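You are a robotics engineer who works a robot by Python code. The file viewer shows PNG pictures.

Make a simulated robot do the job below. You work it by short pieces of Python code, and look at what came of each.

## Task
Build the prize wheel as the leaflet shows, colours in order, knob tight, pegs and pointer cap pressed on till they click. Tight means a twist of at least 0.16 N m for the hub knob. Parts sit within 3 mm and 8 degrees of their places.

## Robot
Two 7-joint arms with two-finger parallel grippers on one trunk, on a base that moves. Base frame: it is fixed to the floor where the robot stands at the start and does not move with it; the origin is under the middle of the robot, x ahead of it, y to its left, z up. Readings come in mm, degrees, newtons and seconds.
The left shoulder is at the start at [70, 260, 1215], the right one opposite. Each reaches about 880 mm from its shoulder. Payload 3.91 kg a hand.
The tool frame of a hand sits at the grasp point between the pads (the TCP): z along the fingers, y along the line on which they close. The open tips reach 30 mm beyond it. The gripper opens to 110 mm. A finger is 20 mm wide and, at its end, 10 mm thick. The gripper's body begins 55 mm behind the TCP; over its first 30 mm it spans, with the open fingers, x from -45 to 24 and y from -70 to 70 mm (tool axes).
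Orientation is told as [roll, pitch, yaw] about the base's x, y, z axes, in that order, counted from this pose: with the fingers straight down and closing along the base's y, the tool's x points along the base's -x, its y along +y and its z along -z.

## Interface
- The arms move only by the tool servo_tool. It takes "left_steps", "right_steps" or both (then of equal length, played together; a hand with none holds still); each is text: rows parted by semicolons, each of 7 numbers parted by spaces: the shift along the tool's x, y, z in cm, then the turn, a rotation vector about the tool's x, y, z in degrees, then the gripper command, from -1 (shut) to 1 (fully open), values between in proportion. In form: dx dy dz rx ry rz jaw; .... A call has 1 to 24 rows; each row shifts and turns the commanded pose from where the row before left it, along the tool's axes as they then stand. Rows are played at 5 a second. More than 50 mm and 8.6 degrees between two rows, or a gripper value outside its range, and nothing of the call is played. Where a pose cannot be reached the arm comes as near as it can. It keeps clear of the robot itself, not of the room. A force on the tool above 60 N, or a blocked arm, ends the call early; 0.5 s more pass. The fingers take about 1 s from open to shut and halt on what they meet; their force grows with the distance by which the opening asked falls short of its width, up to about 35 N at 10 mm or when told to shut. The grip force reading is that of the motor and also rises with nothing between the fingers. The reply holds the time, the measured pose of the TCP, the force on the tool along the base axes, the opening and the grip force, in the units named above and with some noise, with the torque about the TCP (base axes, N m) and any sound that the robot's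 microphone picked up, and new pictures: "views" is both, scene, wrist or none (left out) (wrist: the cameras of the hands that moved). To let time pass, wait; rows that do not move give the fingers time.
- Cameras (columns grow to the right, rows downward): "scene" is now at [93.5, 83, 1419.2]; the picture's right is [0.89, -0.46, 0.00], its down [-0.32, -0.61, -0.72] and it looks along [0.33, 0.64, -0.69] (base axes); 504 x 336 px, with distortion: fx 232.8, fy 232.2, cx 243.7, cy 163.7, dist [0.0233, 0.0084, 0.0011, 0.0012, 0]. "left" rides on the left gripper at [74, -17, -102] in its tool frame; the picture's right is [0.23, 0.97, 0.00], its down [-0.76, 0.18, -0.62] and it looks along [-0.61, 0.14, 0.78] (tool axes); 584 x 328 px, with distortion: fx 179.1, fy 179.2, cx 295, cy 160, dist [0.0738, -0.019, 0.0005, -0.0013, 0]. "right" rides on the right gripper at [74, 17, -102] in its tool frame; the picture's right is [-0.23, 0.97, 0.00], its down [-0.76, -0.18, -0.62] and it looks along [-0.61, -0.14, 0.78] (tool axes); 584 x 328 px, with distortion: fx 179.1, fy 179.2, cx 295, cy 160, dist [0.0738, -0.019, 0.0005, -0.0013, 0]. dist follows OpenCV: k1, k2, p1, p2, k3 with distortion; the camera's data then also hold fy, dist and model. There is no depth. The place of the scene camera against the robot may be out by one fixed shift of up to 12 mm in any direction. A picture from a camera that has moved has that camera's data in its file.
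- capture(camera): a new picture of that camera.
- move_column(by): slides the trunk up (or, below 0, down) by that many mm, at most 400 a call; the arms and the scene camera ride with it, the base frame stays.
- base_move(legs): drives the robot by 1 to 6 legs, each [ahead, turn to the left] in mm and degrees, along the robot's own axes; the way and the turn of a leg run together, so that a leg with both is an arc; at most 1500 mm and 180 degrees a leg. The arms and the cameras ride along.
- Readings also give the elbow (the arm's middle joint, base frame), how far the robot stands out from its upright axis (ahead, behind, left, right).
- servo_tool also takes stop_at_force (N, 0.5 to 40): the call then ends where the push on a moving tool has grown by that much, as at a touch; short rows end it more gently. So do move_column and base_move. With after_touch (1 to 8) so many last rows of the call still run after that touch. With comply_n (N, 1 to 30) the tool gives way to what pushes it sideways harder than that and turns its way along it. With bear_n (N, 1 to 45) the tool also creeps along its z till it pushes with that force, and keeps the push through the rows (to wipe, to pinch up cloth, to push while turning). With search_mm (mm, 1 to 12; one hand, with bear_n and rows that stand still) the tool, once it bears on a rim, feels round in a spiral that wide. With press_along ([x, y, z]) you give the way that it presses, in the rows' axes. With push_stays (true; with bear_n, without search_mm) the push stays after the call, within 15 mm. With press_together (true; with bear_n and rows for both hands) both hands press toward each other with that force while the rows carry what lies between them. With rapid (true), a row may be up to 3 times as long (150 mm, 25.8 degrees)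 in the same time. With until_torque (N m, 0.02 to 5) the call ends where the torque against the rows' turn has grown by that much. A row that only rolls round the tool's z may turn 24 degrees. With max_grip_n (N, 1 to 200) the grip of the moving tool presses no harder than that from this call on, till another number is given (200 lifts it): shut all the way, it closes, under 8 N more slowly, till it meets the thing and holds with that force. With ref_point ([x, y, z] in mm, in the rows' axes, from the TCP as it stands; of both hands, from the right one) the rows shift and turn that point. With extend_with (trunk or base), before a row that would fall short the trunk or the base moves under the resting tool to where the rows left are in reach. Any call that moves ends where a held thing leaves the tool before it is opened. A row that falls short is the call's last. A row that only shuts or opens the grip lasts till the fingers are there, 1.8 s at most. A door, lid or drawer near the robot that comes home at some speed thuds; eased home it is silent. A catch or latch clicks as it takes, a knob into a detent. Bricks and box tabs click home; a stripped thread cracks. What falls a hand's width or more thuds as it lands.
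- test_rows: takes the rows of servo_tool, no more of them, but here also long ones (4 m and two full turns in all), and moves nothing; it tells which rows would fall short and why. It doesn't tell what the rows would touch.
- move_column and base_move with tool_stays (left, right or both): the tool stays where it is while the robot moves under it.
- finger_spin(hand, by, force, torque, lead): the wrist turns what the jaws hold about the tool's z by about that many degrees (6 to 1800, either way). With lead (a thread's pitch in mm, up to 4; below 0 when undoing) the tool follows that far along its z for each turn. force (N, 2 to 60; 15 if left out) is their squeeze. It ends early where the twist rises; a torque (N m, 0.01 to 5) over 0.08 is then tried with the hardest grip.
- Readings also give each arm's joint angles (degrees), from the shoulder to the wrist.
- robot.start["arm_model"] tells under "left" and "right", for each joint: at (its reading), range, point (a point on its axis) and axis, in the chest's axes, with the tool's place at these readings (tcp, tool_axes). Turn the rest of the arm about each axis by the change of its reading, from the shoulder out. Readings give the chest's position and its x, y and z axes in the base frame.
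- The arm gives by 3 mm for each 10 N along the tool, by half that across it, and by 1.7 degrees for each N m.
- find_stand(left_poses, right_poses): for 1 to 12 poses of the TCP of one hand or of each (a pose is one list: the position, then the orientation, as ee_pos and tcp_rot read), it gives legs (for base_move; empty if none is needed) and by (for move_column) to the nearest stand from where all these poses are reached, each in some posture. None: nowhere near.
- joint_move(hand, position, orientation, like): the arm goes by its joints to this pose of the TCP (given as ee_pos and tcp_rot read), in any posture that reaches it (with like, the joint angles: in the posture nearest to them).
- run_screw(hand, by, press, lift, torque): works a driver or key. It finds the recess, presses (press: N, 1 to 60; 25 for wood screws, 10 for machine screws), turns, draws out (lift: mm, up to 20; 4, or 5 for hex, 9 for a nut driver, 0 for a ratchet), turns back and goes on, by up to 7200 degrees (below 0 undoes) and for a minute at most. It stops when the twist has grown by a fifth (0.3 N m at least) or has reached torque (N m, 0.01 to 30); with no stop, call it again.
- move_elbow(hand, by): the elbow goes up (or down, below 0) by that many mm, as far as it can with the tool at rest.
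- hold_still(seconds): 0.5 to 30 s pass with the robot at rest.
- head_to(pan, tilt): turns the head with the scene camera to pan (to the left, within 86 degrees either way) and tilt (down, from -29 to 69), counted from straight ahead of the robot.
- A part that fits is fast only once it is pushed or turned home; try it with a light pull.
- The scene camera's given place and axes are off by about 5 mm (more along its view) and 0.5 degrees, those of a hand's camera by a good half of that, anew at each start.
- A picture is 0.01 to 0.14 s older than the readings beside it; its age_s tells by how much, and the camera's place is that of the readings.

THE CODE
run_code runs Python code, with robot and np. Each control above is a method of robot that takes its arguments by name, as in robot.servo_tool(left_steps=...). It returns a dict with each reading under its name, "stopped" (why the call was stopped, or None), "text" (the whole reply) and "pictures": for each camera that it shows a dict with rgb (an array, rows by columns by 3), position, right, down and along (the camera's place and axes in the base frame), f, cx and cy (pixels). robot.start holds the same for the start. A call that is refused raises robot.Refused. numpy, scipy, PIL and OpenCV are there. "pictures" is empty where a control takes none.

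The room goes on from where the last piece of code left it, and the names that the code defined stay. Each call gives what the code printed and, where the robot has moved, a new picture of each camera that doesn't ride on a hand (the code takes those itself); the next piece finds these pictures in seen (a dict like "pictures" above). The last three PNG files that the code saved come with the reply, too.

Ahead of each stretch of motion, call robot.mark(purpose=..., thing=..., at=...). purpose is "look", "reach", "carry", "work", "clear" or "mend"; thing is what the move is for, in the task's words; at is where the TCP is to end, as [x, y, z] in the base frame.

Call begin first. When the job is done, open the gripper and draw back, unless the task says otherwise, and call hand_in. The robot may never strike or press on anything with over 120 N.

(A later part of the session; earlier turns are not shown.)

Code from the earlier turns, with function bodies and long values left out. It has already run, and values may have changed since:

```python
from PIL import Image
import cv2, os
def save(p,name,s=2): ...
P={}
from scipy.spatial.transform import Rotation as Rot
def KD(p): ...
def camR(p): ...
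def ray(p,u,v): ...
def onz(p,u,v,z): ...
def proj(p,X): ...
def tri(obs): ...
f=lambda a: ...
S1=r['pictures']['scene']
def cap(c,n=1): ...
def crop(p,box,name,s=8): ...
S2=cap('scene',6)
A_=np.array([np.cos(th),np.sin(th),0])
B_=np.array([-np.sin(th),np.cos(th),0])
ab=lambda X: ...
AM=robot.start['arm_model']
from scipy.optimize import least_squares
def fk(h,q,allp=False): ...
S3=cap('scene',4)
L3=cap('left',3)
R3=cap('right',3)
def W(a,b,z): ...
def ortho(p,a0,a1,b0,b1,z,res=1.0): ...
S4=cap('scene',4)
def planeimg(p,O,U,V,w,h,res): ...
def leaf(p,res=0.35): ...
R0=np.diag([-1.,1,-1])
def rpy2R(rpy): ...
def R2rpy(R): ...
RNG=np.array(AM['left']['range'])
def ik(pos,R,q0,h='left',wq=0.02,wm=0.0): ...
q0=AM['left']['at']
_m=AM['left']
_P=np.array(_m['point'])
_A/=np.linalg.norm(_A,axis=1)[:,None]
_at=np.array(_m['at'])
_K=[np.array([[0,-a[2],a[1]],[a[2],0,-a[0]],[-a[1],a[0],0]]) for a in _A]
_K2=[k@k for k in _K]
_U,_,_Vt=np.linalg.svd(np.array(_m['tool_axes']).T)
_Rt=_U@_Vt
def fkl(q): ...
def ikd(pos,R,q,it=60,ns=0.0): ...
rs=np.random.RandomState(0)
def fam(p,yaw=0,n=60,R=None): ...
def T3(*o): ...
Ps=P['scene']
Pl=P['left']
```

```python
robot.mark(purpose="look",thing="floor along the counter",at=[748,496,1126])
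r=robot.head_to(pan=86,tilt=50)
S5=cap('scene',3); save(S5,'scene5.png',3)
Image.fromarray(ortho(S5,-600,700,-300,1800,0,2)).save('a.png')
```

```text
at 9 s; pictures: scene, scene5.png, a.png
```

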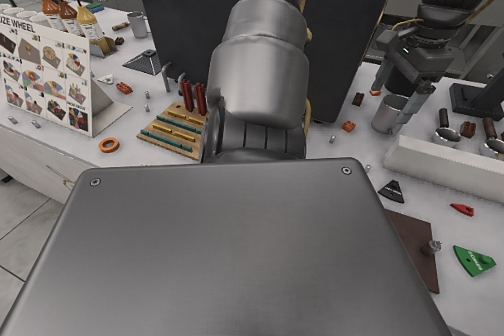

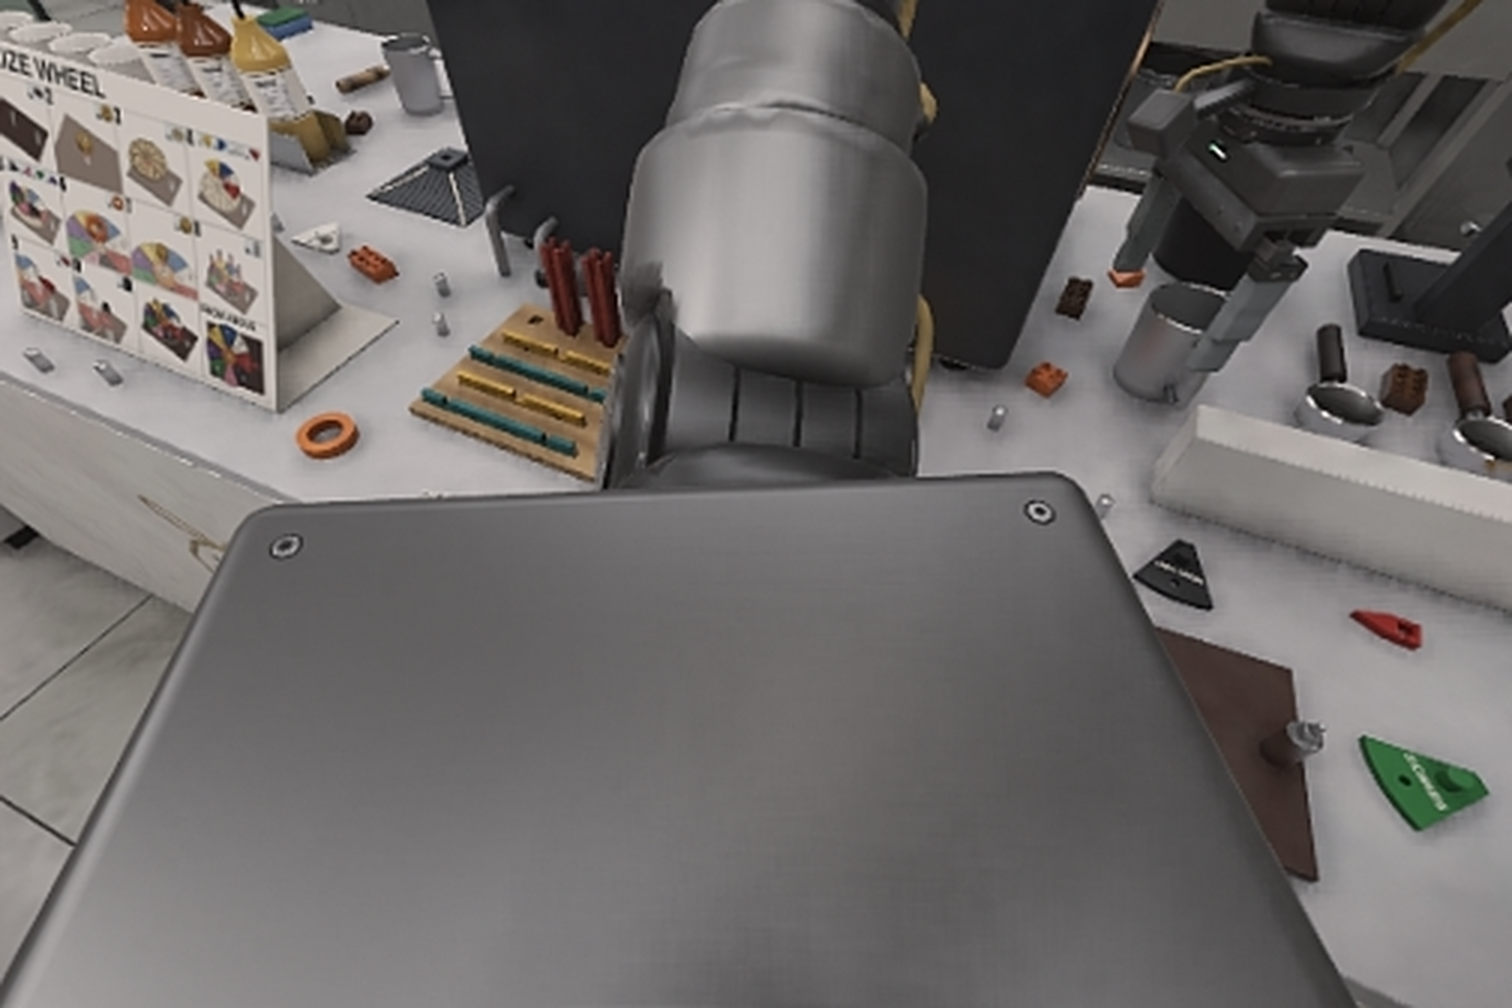

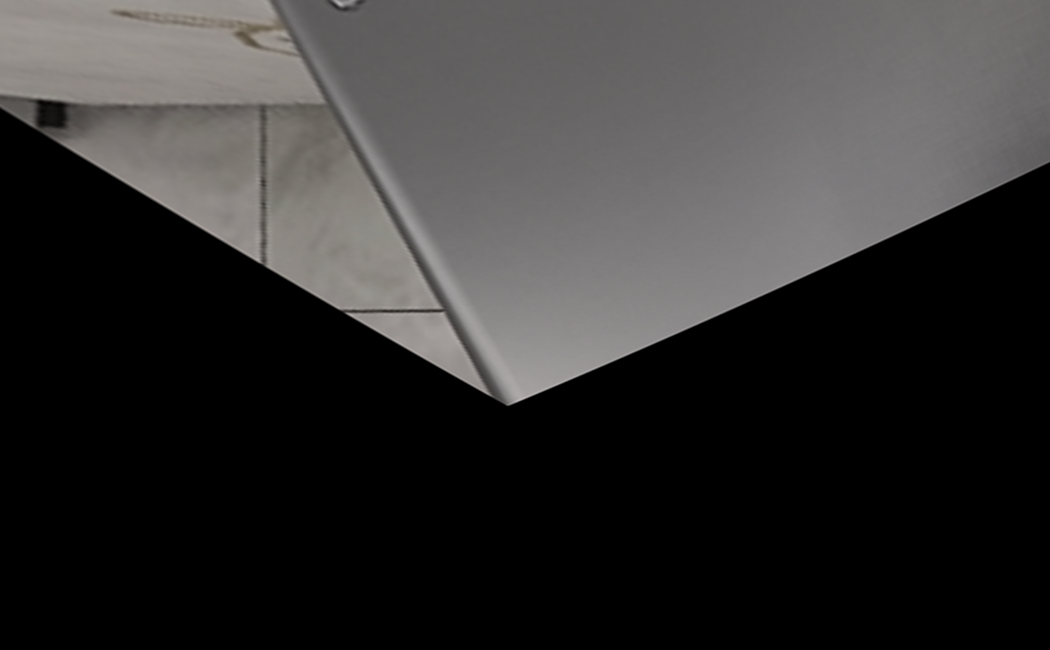

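```python
LAST={}
def upd(r,show=True):
    LAST.update({k:v for k,v in r.items() if k not in('pictures',)})
    if show: st(r)
    return r
def psi_of(R): return np.degrees(np.arctan2(R[:,0]@B_,R[:,0]@A_))
def cur(): return np.array(LAST['left_ee_pos'],float),rpy2R(LAST['left_tcp_rot'])
def st(r=None):
    r=r or LAST; p,R=cur()
    x,y,h=LAST['robot x, y, heading']
    print('t',LAST['time_s'],'abz',ab(p),'psi %.1f'%psi_of(R),'rp',LAST['left_tcp_rot'][:2],'F',LAST['left_contact_force'],'M',LAST['left_ft_torque'],'w',LAST['left_grip_width'],'gf',LAST['left_gripper_force'])
    print('   q',LAST['left_joint angles'],'elb',ab(np.array(LAST['left_elbow'])),'base',ab(np.array(LAST['chest position'])),'hd %.1f'%(h-60.6),'stopped:',r.get('stopped'))
    ex=[l for l in r.get('text','').split('\n') if not any(l.startswith(k) for k in ('time_s','left_','right_','trunk tr','robot x','stands out','chest','head pan'))]
    if ex: print('   ',ex)
robot.mark(purpose="reach",thing="washer behind the leaflet",at=list(W(665,500,1256)))
upd(robot.move_column(by=130))
upd(robot.base_move(legs=[[0,-29.5],[-1200,0]]))
S6=cap('scene',3); save(S6,'scene6.png',3)
L6=cap('left',3); save(L6,'left.png',3)
```

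```text
t 11.3 abz [ 797.5 -407.4 1256.3] psi 119.5 rp [0.1, 0.0] F [0.7, -0.1, -0.7] M [-0.02, -0.02, 0.05] w 110.1 gf 0.0
   q [-15.8, 126.8, 16.9, 114.9, -71.3, 30.4, 130.7] elb [ 737.1 -170.7 1559.2] base [ 173.2 -305.7 1345.4] hd -60.5 stopped: None
t 16.9 abz [ 732.1 -599.1 1257.3] psi 101.0 rp [0.0, 0.0] F [0.2, -0.6, 0.1] M [-0.03, -0.05, 0.03] w 110.1 gf 0.1
   q [-15.8, 126.8, 16.9, 114.9, -71.4, 30.5, 130.7] elb [ 751.7 -357.9 1562.1] base [ 172.8 -305.6 1345.4] hd -79.1 stopped: stopped in leg 1: the robot was blocked (the scanner: something stands in the base's way); the commanded pose is now the measured one
    ['stops so far: 1', "stopped in leg 1: the robot was blocked (the scanner: something stands in the base's way); the commanded pose is now the measured one"]
at 17 s; pictures: scene, scene6.png, left.png
```

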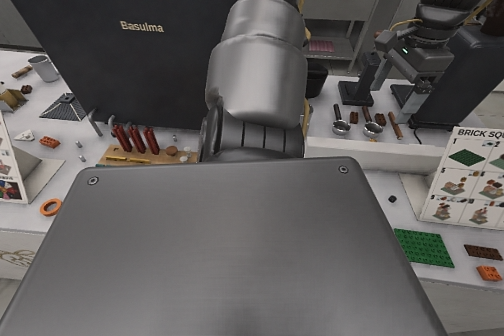

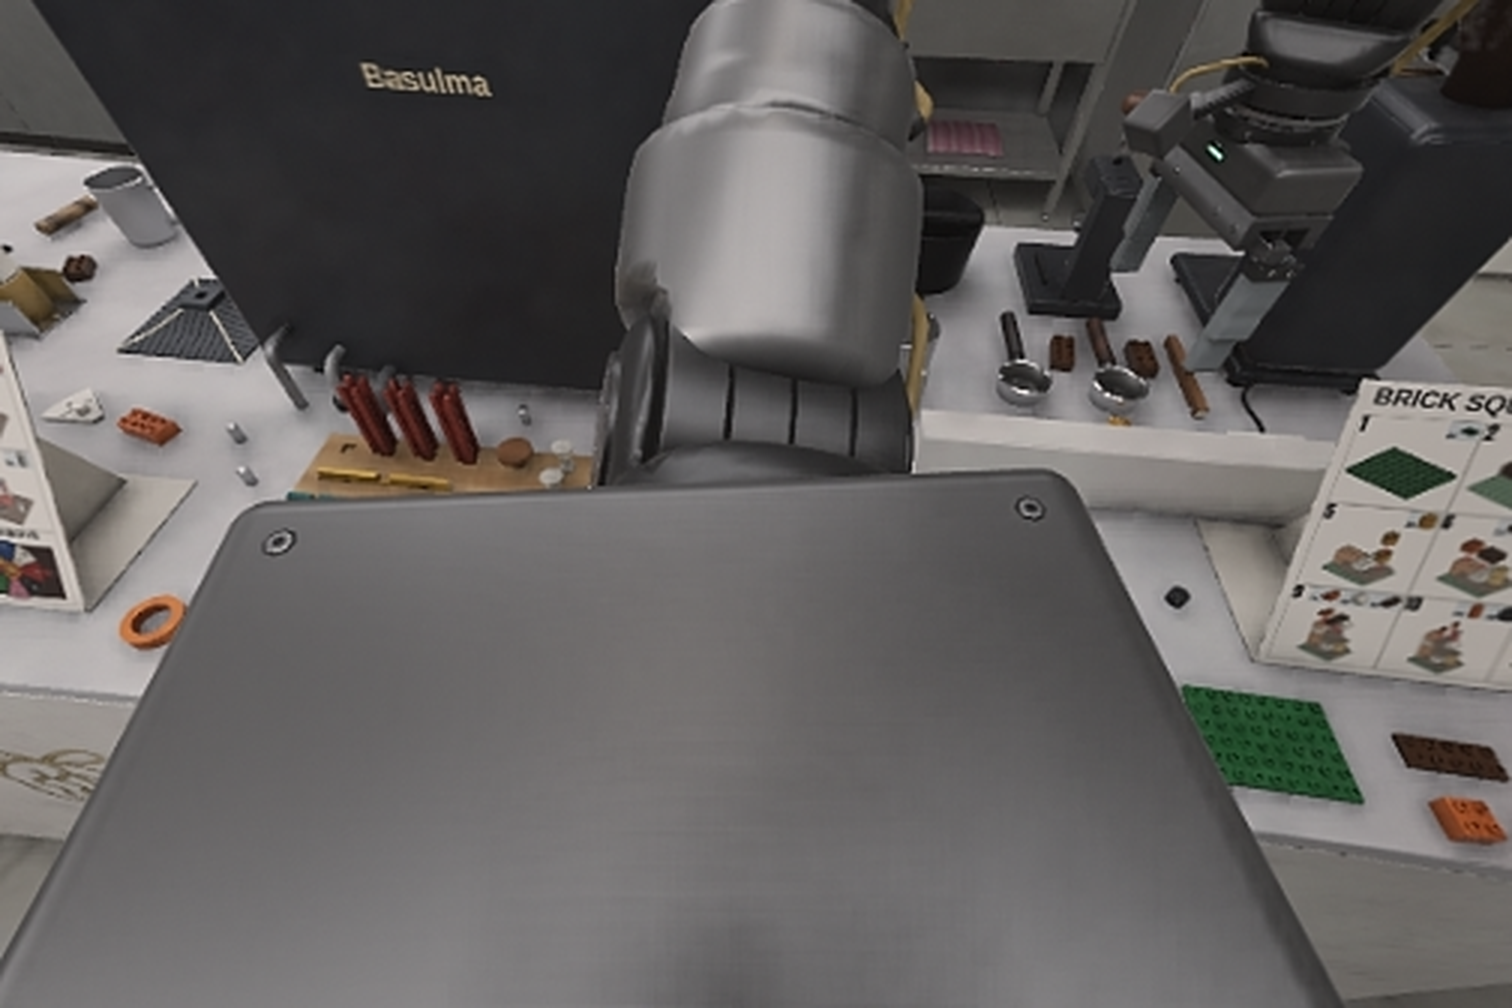

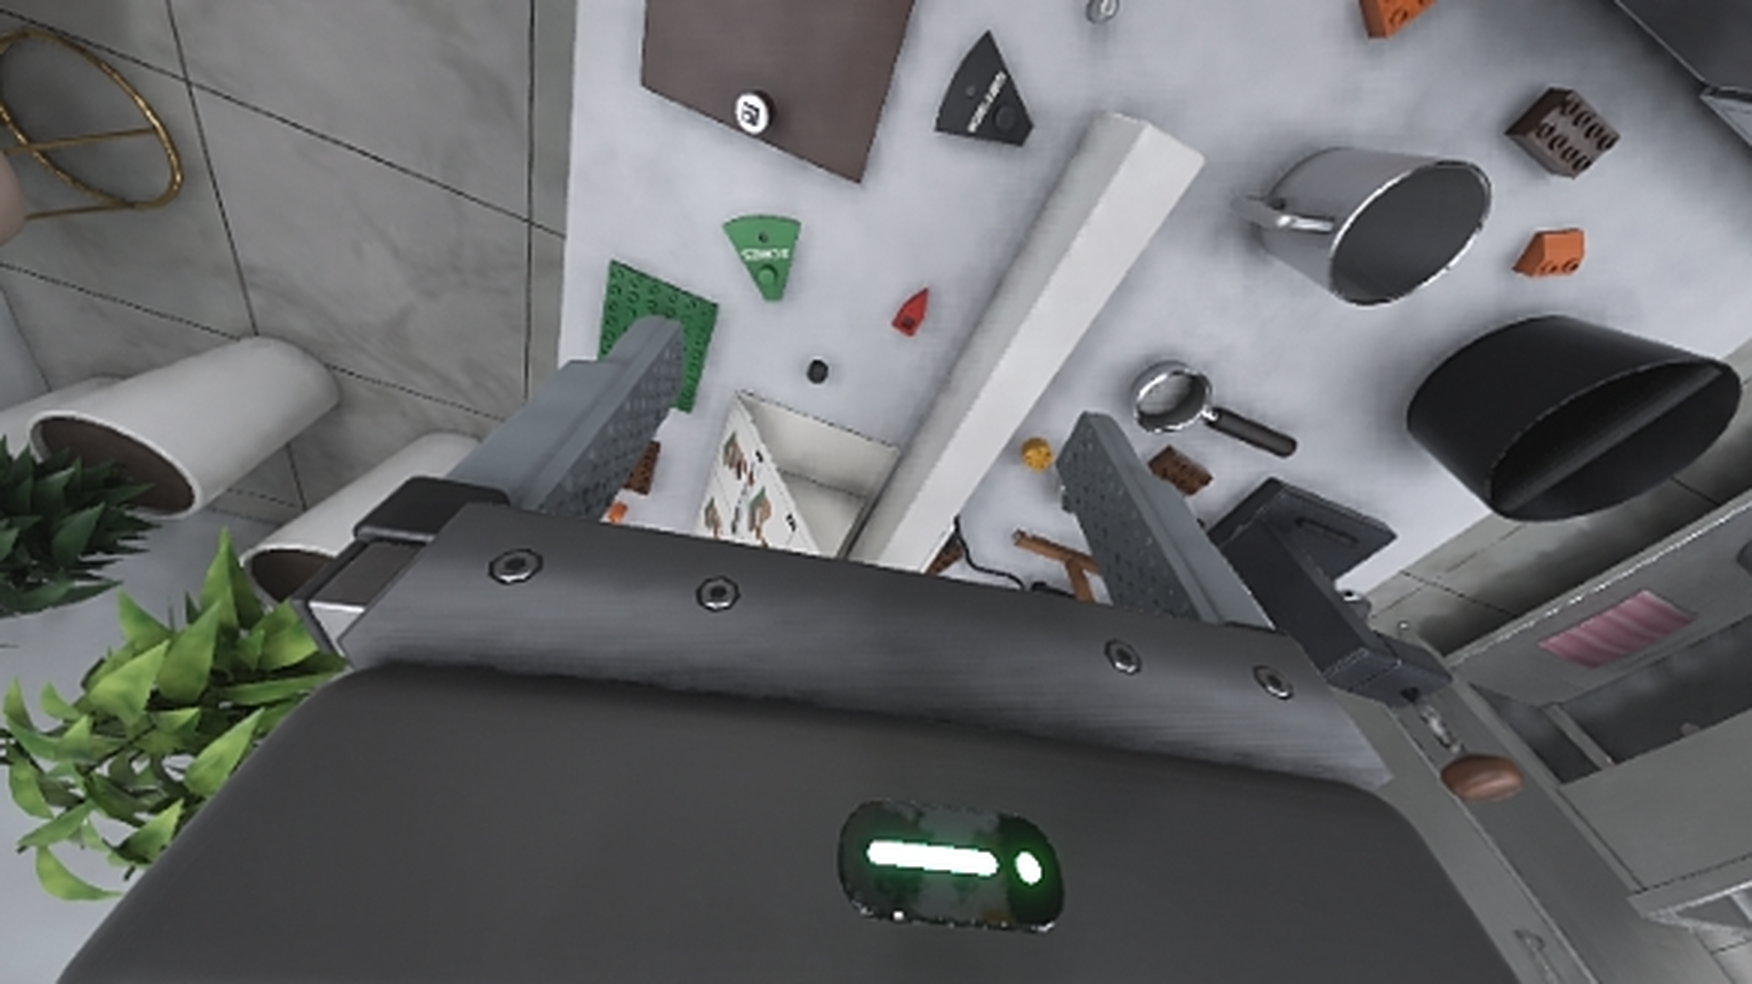

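```python
robot.mark(purpose="reach",thing="washer behind the leaflet",at=list(W(625,500,1256)))
upd(robot.base_move(legs=[[-450,-10.9],[-750,0]]))
print(LAST['robot x, y, heading'],LAST['stands out'],LAST['chest axes'])
S7=cap('scene',3); save(S7,'scene7.png',3)
L7=cap('left',3); save(L7,'left.png',3)
```

```text
t 23.2 abz [ 622.1  518.5 1258.1] psi 91.7 rp [0.0, -0.1] F [-0.9, 0.2, 0.1] M [-0.02, 0.01, 0.03] w 110.1 gf 0.1
   q [-15.7, 126.8, 16.9, 114.9, -71.4, 30.5, 130.7] elb [ 680.5  753.5 1560.6] base [ 118.2  900.6 1344.8] hd -88.3 stopped: None
    ['stops so far: 1']
[-723.7, 541.9, -27.7] [448.0, 284.0, 642.0, 323.0] [[0.8854, -0.4649, 0.0016], [0.4649, 0.8854, -0.0003], [-0.0013, 0.001, 1.0]]
at 23 s; pictures: scene, scene7.png, left.png
```

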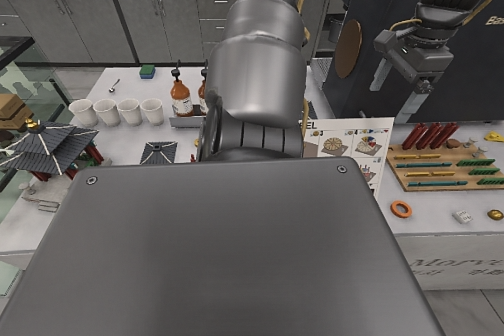

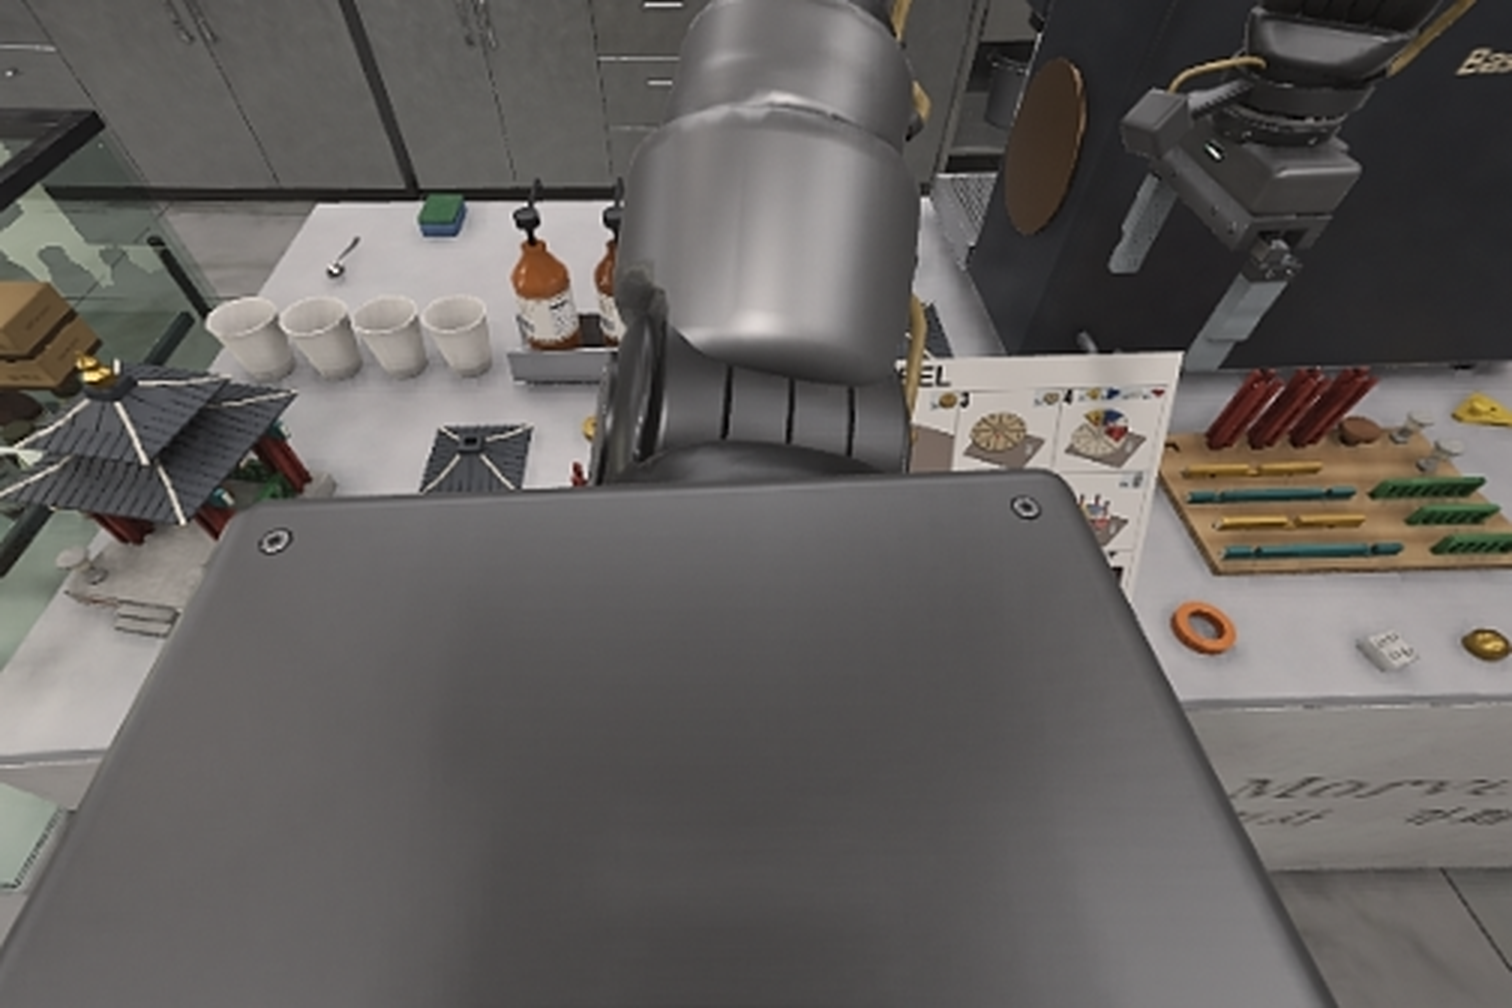

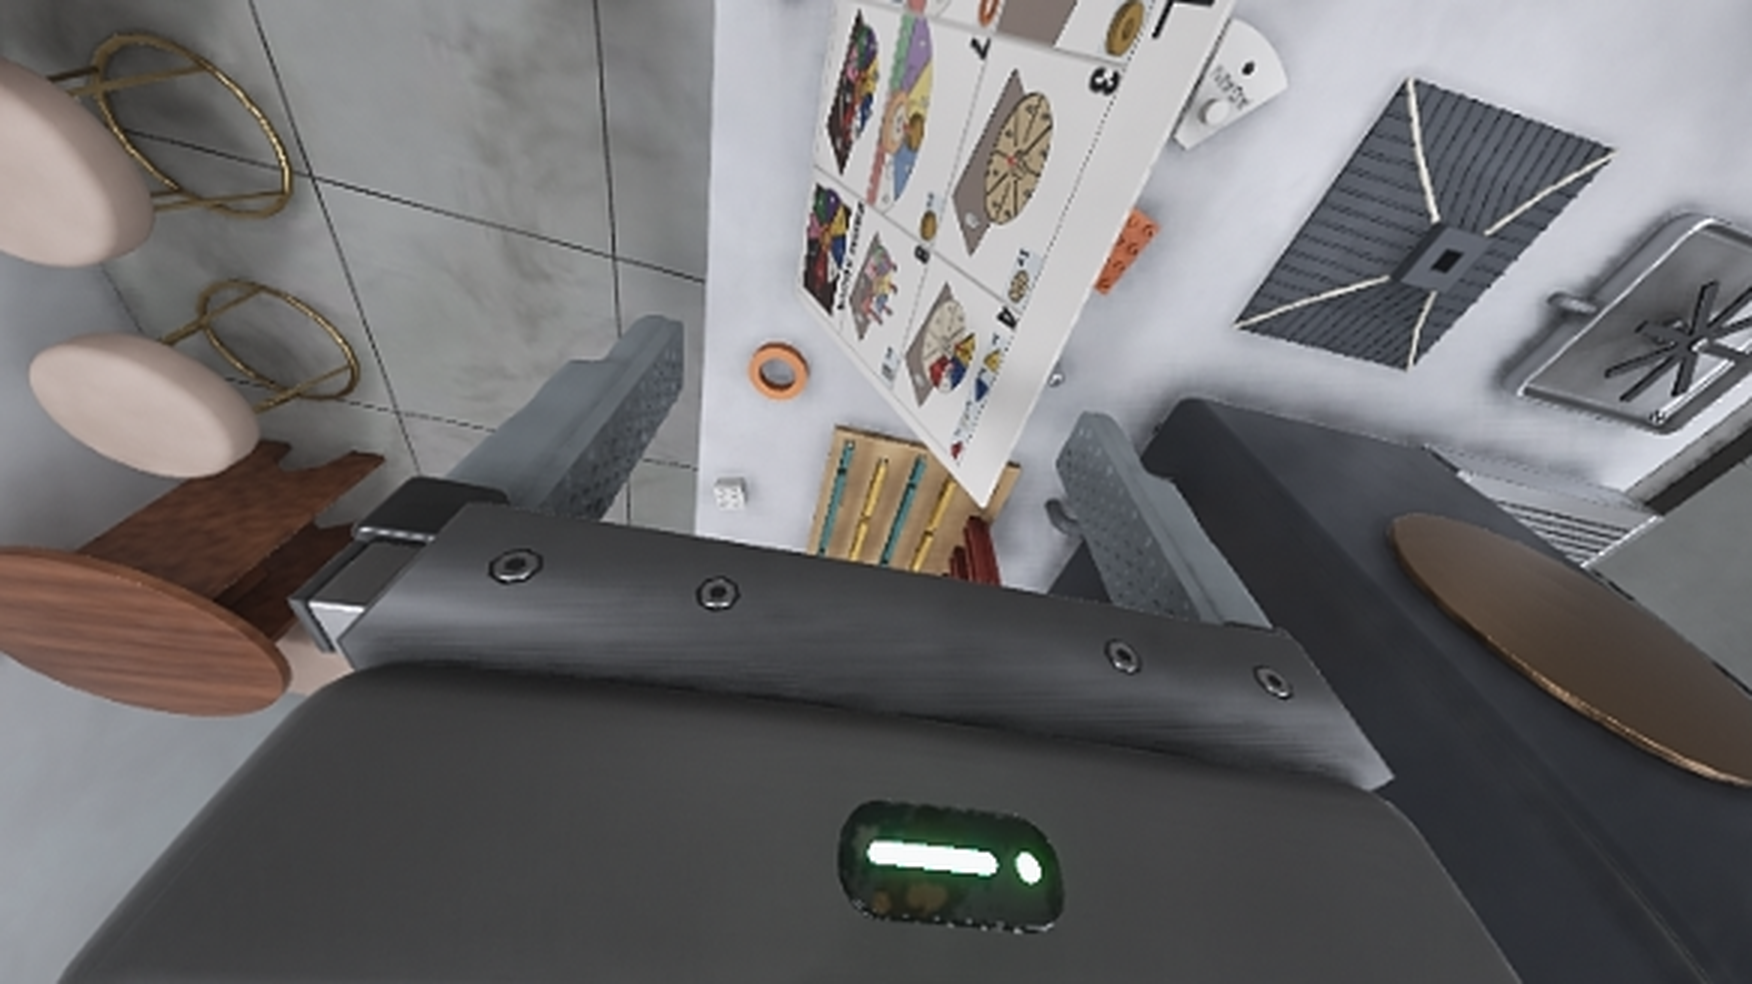

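```python
from scipy.interpolate import CubicSpline, PchipInterpolator
print('washer?',ab(onz(S7,f(590),f(428),855)),'roof',ab(onz(S7,f(530),f(427),850)),'col',ab(onz(S7,f(578),f(468),985)),'rack',ab(onz(S7,f(512),f(381),850)))
print('white',ab(onz(L7,f(1213),f(110),860)))
def Rpsi(psi,tilt=0,tdir=0):
    # tool x along psi (deg from +a toward +b), z down; tilt: fingers lean toward direction tdir by tilt deg
    x=np.cos(np.radians(psi))*A_+np.sin(np.radians(psi))*B_; z=np.array([0,0,-1.]); R=np.array([x,np.cross(z,x),z]).T
    if tilt:
        d=np.cos(np.radians(tdir))*A_+np.sin(np.radians(tdir))*B_
        R=Rot.from_rotvec(np.cross(z,d)*np.radians(tilt)).as_matrix()@R
    return R
JAW=[1.0]
def jaw_of(w): return float(np.clip(w/55.-1,-1,1))
def unwrap_psi():
    # continuous psi that matches joint 7 (centre of the range is about psi=-20)
    p,R=cur(); psi=psi_of(R); q7=LAST['left_joint angles'][6]
    est=q7-25
    return psi+360*np.round((est-psi)/360)
def plan(wps,vmax=42,wmax=8.0,acc=0.45,jaw_span=(0,1),rnd=25):
    # wps: list of dict(p=abz, psi, tilt, tdir, w). Rounded polyline, eased.
    p0,Rc=cur(); psi0=unwrap_psi()
    t0=Rot.from_matrix(Rc@Rpsi(psi0).T).as_rotvec()
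    S=[np.r_[p0,psi0,np.degrees(t0),JAW[0]]]
    for w in wps:
        s=S[-1].copy()
        if 'p' in w: s[:3]=W(*w['p'])
        if 'psi' in w: s[3]=w['psi']
        tl=w.get('tilt',0); s[4:7]=np.degrees(Rot.from_matrix(Rpsi(0,tl,w.get('tdir',0))@Rpsi(0).T).as_rotvec())
        if 'w' in w: s[7]=jaw_of(w['w']) if w['w']>0 else -1
        S.append(s)
    S=np.array(S)
    def cost(d): return max(np.linalg.norm(d[:3])/vmax,np.sqrt(d[3]**2+d[4:7]@d[4:7])/wmax,abs(d[7])/0.4,1e-6)
    pts=[S[0]]
    for i in range(1,len(S)-1):
        d0=S[i]-S[i-1]; d1=S[i+1]-S[i]; r=wps[i-1].get('r',rnd)
        k0=min(0.5,r/max(np.linalg.norm(d0[:3]),1e-6)); k1=min(0.5,r/max(np.linalg.norm(d1[:3]),1e-6))
        a_,c_=S[i]-d0*k0,S[i]+d1*k1
        for t in np.linspace(0,1,9): pts.append((1-t)**2*a_+2*t*(1-t)*S[i]+t*t*c_)
    pts.append(S[-1]); pts=np.array(pts)
    c=np.r_[0,np.cumsum([cost(d) for d in np.diff(pts,axis=0)])]; L=c[-1]
    n=1
    while True:
        v=np.minimum(1,np.minimum(acc*np.arange(1,n+1),acc*0.8*np.arange(n,0,-1)))
        if v.sum()>=L: break
        n+=1
    s=np.cumsum(v)/v.sum()*L
    Q=np.array([np.interp(s,c,pts[:,k]) for k in range(8)]).T
    poses=[(q[:3],Rot.from_rotvec(np.radians(q[4:7])).as_matrix()@Rpsi(q[3]),q[7]) for q in Q]
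    rows=[];pp,Rp=p0,Rc
    for p,R,j in poses:
        rows.append(np.r_[Rp.T@(p-pp)/10,np.degrees(Rot.from_matrix(Rp.T@R).as_rotvec()),j]); pp,Rp=p,R
    return rows
def rtxt(rows): return '; '.join(' '.join('%.4f'%x for x in r) for r in rows)
def play(rows,show=True,**kw):
    for i in range(0,len(rows),24):
        r=robot.servo_tool(left_steps=rtxt(rows[i:i+24]),**kw); JAW[0]=float(rows[i:i+24][-1][6]); upd(r,False)
        if r['stopped']: break
    if show: st(r)
    return r
def test(rows):
    r=robot.test_rows(left_steps=rtxt(rows[:24])); print(len(rows),r['text']); return r
def go(*wps,show=True,servo={},**kw): return play(plan(list(wps),**kw),show,**servo)
rows=plan([dict(p=(850,760,1230),psi=30,r=60),dict(p=(860,850,1100),psi=0,w=60)])
test(rows)
```

```text
washer? [ 902.9 1014.1  855. ] roof [ 913.3 1099.   850. ] col [710.5 990.  985. ] rack [1011.8 1139.3  850. ]
white [850.3 612.1 860. ]
14 every row is in reach
at 23 s; pictures: scene
```

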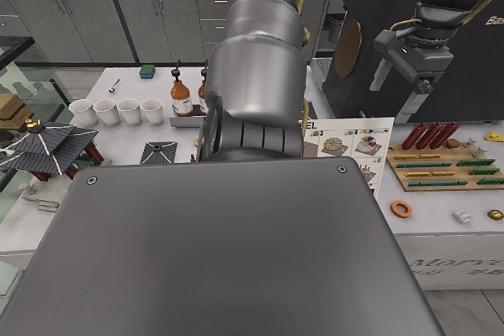

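```python
robot.mark(purpose="reach",thing="washer",at=list(W(900,1000,880)))
go(dict(p=(850,760,1240),psi=35,r=80),dict(p=(865,930,1090),psi=10,w=60))
L8=cap('left',3); save(L8,'left.png',3)
Image.fromarray(ortho(L8,650,1100,450,1250,853,0.6)).save('a.png')
```

```text
t 27.2 abz [ 862.5  925.5 1090.7] psi 10.0 rp [-0.2, 0.0] F [-1.1, 0.1, 0.2] M [-0.03, 0.0, 0.04] w 59.9 gf 0.0
   q [44.5, 130.5, -98.6, 97.2, -41.8, 22.3, -17.4] elb [ 681.5 1004.8 1501.3] base [ 116.7  898.8 1345.1] hd -88.3 stopped: None
    ["left joints allow a turn about the tool's z of: [170.0, -200.0]", 'stops so far: 1']
at 27 s; pictures: scene, left.png, a.png
```

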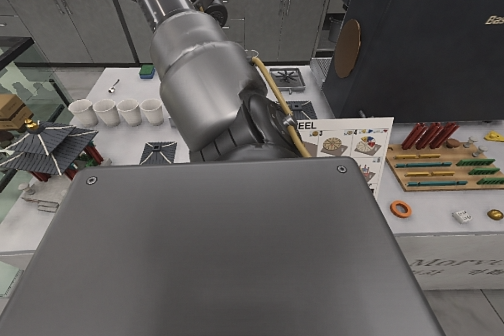

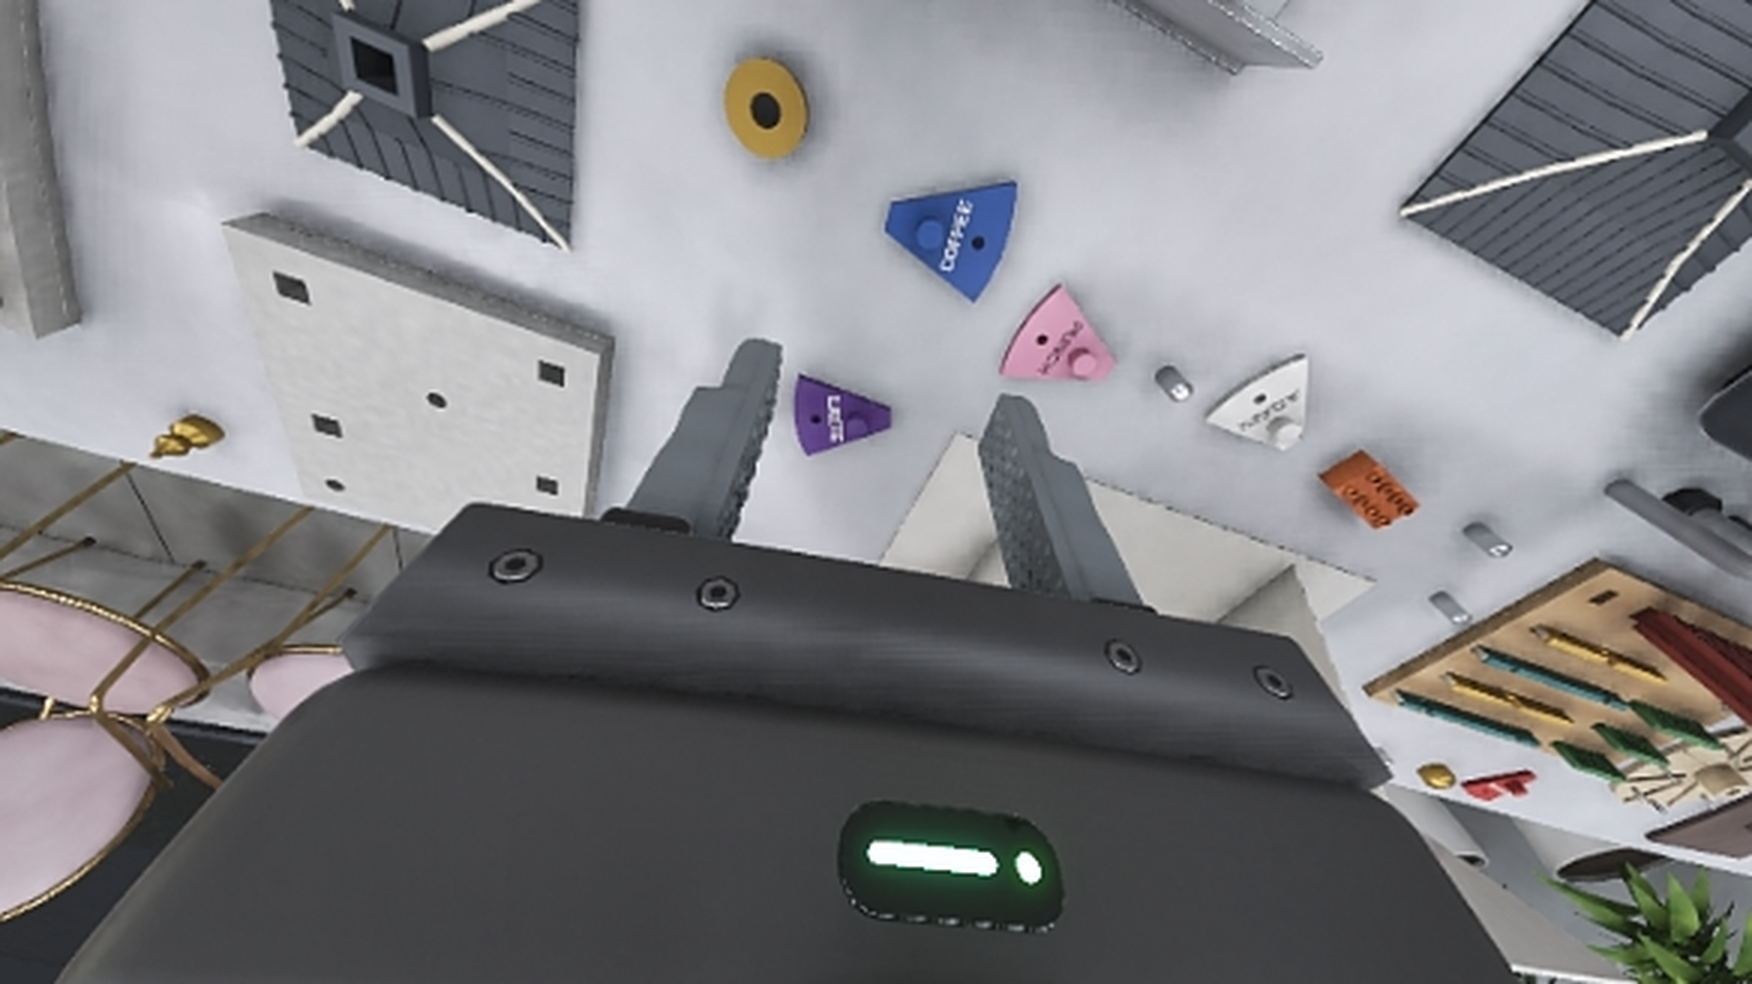

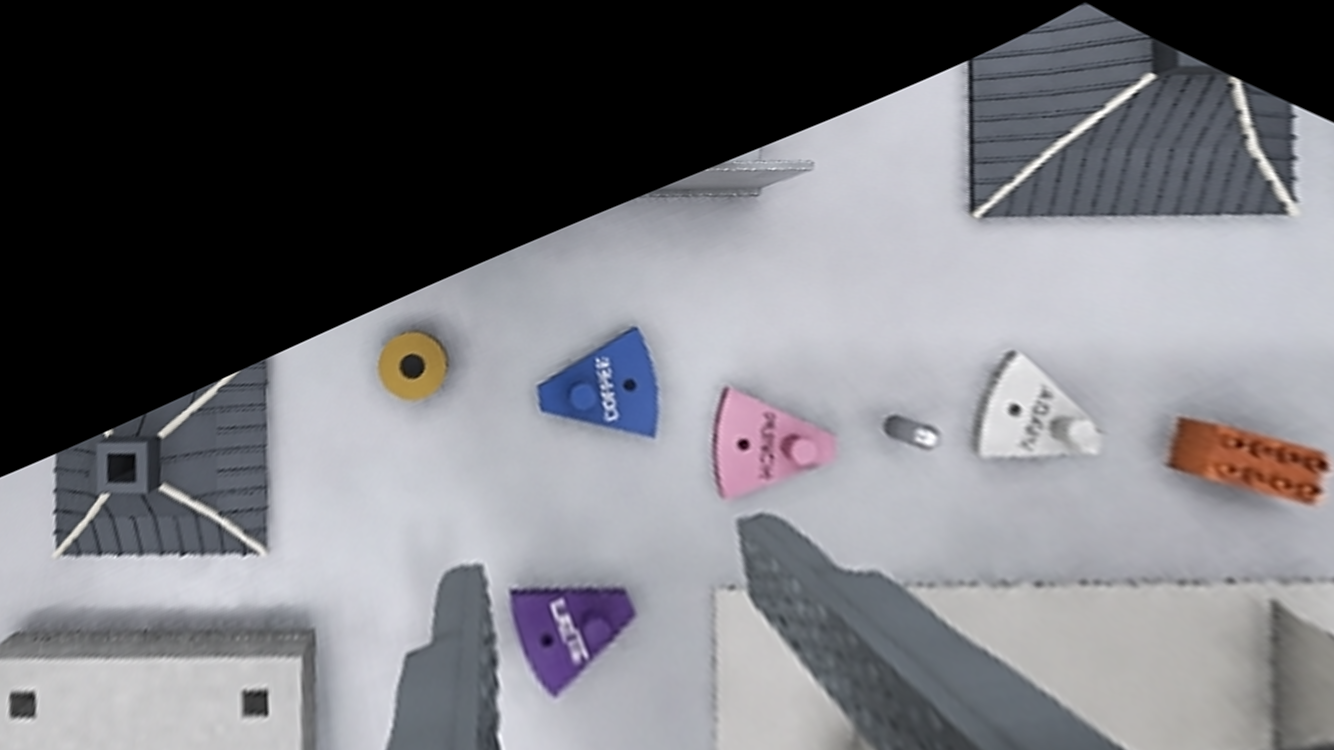

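```python
for i in range(4):
    r=robot.capture(camera='left'); print({k:r.get(k) for k in ('time_s','left_ee_pos','left_tcp_rot','robot x, y, heading','chest position')}, r['pictures']['left']['position'])
np.set_printoptions(precision=2,suppress=True,linewidth=160)
p,R=cur(); print(R.T@(L8['position']-p), R.T@camR(L8))
def show_ortho(p,c,half,z,name='a.png',res=None,marks=(),grid=10):
    res=res or half/450.
    im=ortho(p,c[0]-half,c[0]+half,c[1]-half,c[1]+half,z,res).copy()
    px=lambda a,b:(int(round((c[1]+half-b)/res)),int(round((c[0]+half-a)/res)))
    if grid:
        for a in np.arange(np.ceil((c[0]-half)/grid)*grid,c[0]+half,grid):
            y=px(a,0)[1]; cv2.line(im,(0,y),(8,y),(255,255,0),1); cv2.putText(im,'%d'%a,(10,y+4),0,0.4,(255,255,0),1)
        for b in np.arange(np.ceil((c[1]-half)/grid)*grid,c[1]+half,grid):
            x=px(0,b)[0]; cv2.line(im,(x,0),(x,8),(255,255,0),1); cv2.putText(im,'%d'%b,(x-12,20),0,0.4,(255,255,0),1)
    for m in marks:
        cv2.drawMarker(im,px(m[0],m[1]),(255,0,255),cv2.MARKER_CROSS,10,1)
        for rr in m[2:]: cv2.circle(im,px(m[0],m[1]),int(round(rr/res)),(0,255,255),1)
    if name: Image.fromarray(im).save(name)
    return im
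show_ortho(L8,(880,1000),40,865)
print(T3((L8,1260,399),(L7,1248,68)),T3((L8,1402,213),(L7,1412,79)),T3((L8,1622,338),(L7,1236,326)))
```

```text
{'time_s': None, 'left_ee_pos': None, 'left_tcp_rot': None, 'robot x, y, heading': None, 'chest position': None} [-375.4 1281.  1191.3]
{'time_s': None, 'left_ee_pos': None, 'left_tcp_rot': None, 'robot x, y, heading': None, 'chest position': None} [-375.4 1281.  1191.3]
{'time_s': None, 'left_ee_pos': None, 'left_tcp_rot': None, 'robot x, y, heading': None, 'chest position': None} [-375.4 1281.  1191.3]
{'time_s': None, 'left_ee_pos': None, 'left_tcp_rot': None, 'robot x, y, heading': None, 'chest position': None} [-375.4 1281.  1191.3]
[  73.52  -18.29 -100.54] [[ 0.23 -0.76 -0.61]
 [ 0.97  0.18  0.14]
 [ 0.   -0.62  0.78]]
(array([857.25, 641.01, 856.28]), array([3.5, 3.5])) (array([973.75, 662.98, 855.86]), array([4.4, 4.4])) (array([974.51, 474.41, 856.8 ]), array([4.4, 4.4]))
at 27 s; pictures: a.png
```

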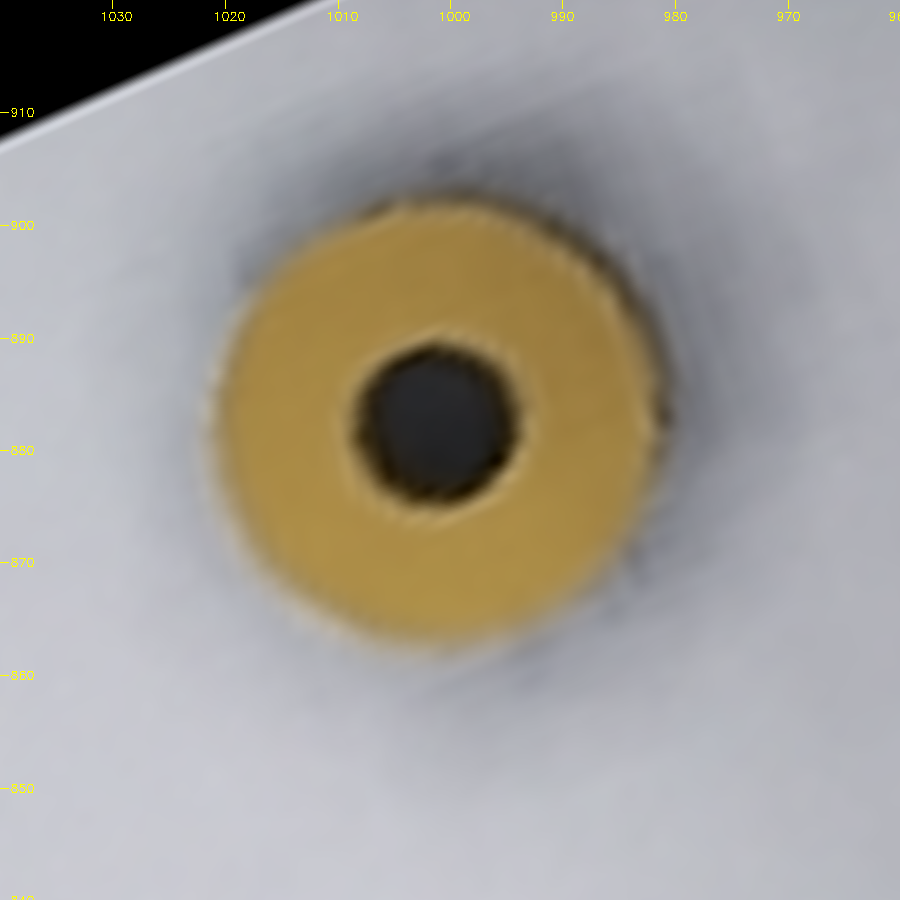

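```python
for pic,p,R in ((Pl,np.array([396.2,493.8,1127.7]),rpy2R([.1,0,0])),(L3,np.array([747.6,496.1,1126.0]),rpy2R([.1,.1,.1])),(L6,W(732.1,-599.1,1257.3),Rpsi(101.0)),(L7,W(622.1,518.5,1258.1),Rpsi(91.7)),(L8,)+cur()):
    print(R.T@(pic['position']-p), pic['position']-(p+R@np.array([74,-17,-102])))
r=robot.capture(camera='left'); print(r.keys()); print(r['text'])
print(seen.keys())
```

```text
[  72.6   -18.02 -102.03] [ 1.4  -1.02  0.03]
[  74.31  -17.09 -102.9 ] [-0.31 -0.09  0.9 ]
[  72.74  -17.47 -102.8 ] [ 1.05 -0.84  0.8 ]
[  75.89  -16.93 -102.5 ] [-1.65  0.94  0.5 ]
[  73.52  -18.29 -100.54] [-1.38 -0.03 -1.46]
dict_keys(['stopped', 'text', 'taken', 'pictures'])
taken
dict_keys(['scene'])
at 27 s; pictures: none, as the robot has not moved
```

```python
PICS=[]
def look(n=3,name='left.png',s=3):
    p=cap('left',n); p['tp'],p['tR']=cur(); p['w']=LAST['left_grip_width']; p['id']=len(PICS); PICS.append(p)
    print('pic',p['id'],'cam-in-tool',p['tR'].T@(p['position']-p['tp']))
    if name: save(p,name,s)
    return p
L8['tp'],L8['tR']=cur(); L8['w']=59.9; L8['id']=0; PICS.append(L8)
go(dict(p=(881,1001,950),psi=75,w=62))
L9=look()
show_ortho(L9,(880,1000),40,865)
```

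```text
t 29.6 abz [ 882.49 1005.63  949.2 ] psi 75.1 rp [-0.1, 0.0] F [0.0, -0.5, -0.1] M [-0.02, 0.03, 0.0] w 61.1 gf 0.1
   q [76.8, 124.4, -129.7, 76.3, -41.4, 17.9, 30.5] elb [ 699.14 1038.91 1372.2 ] base [ 116.77  898.89 1345.1 ] hd -88.3 stopped: None
    ["left joints allow a turn about the tool's z of: [250.0, -170.0]", 'stops so far: 1']
pic 1 cam-in-tool [  73.38  -15.76 -104.07]
at 30 s; pictures: scene, left.png, a.png
```

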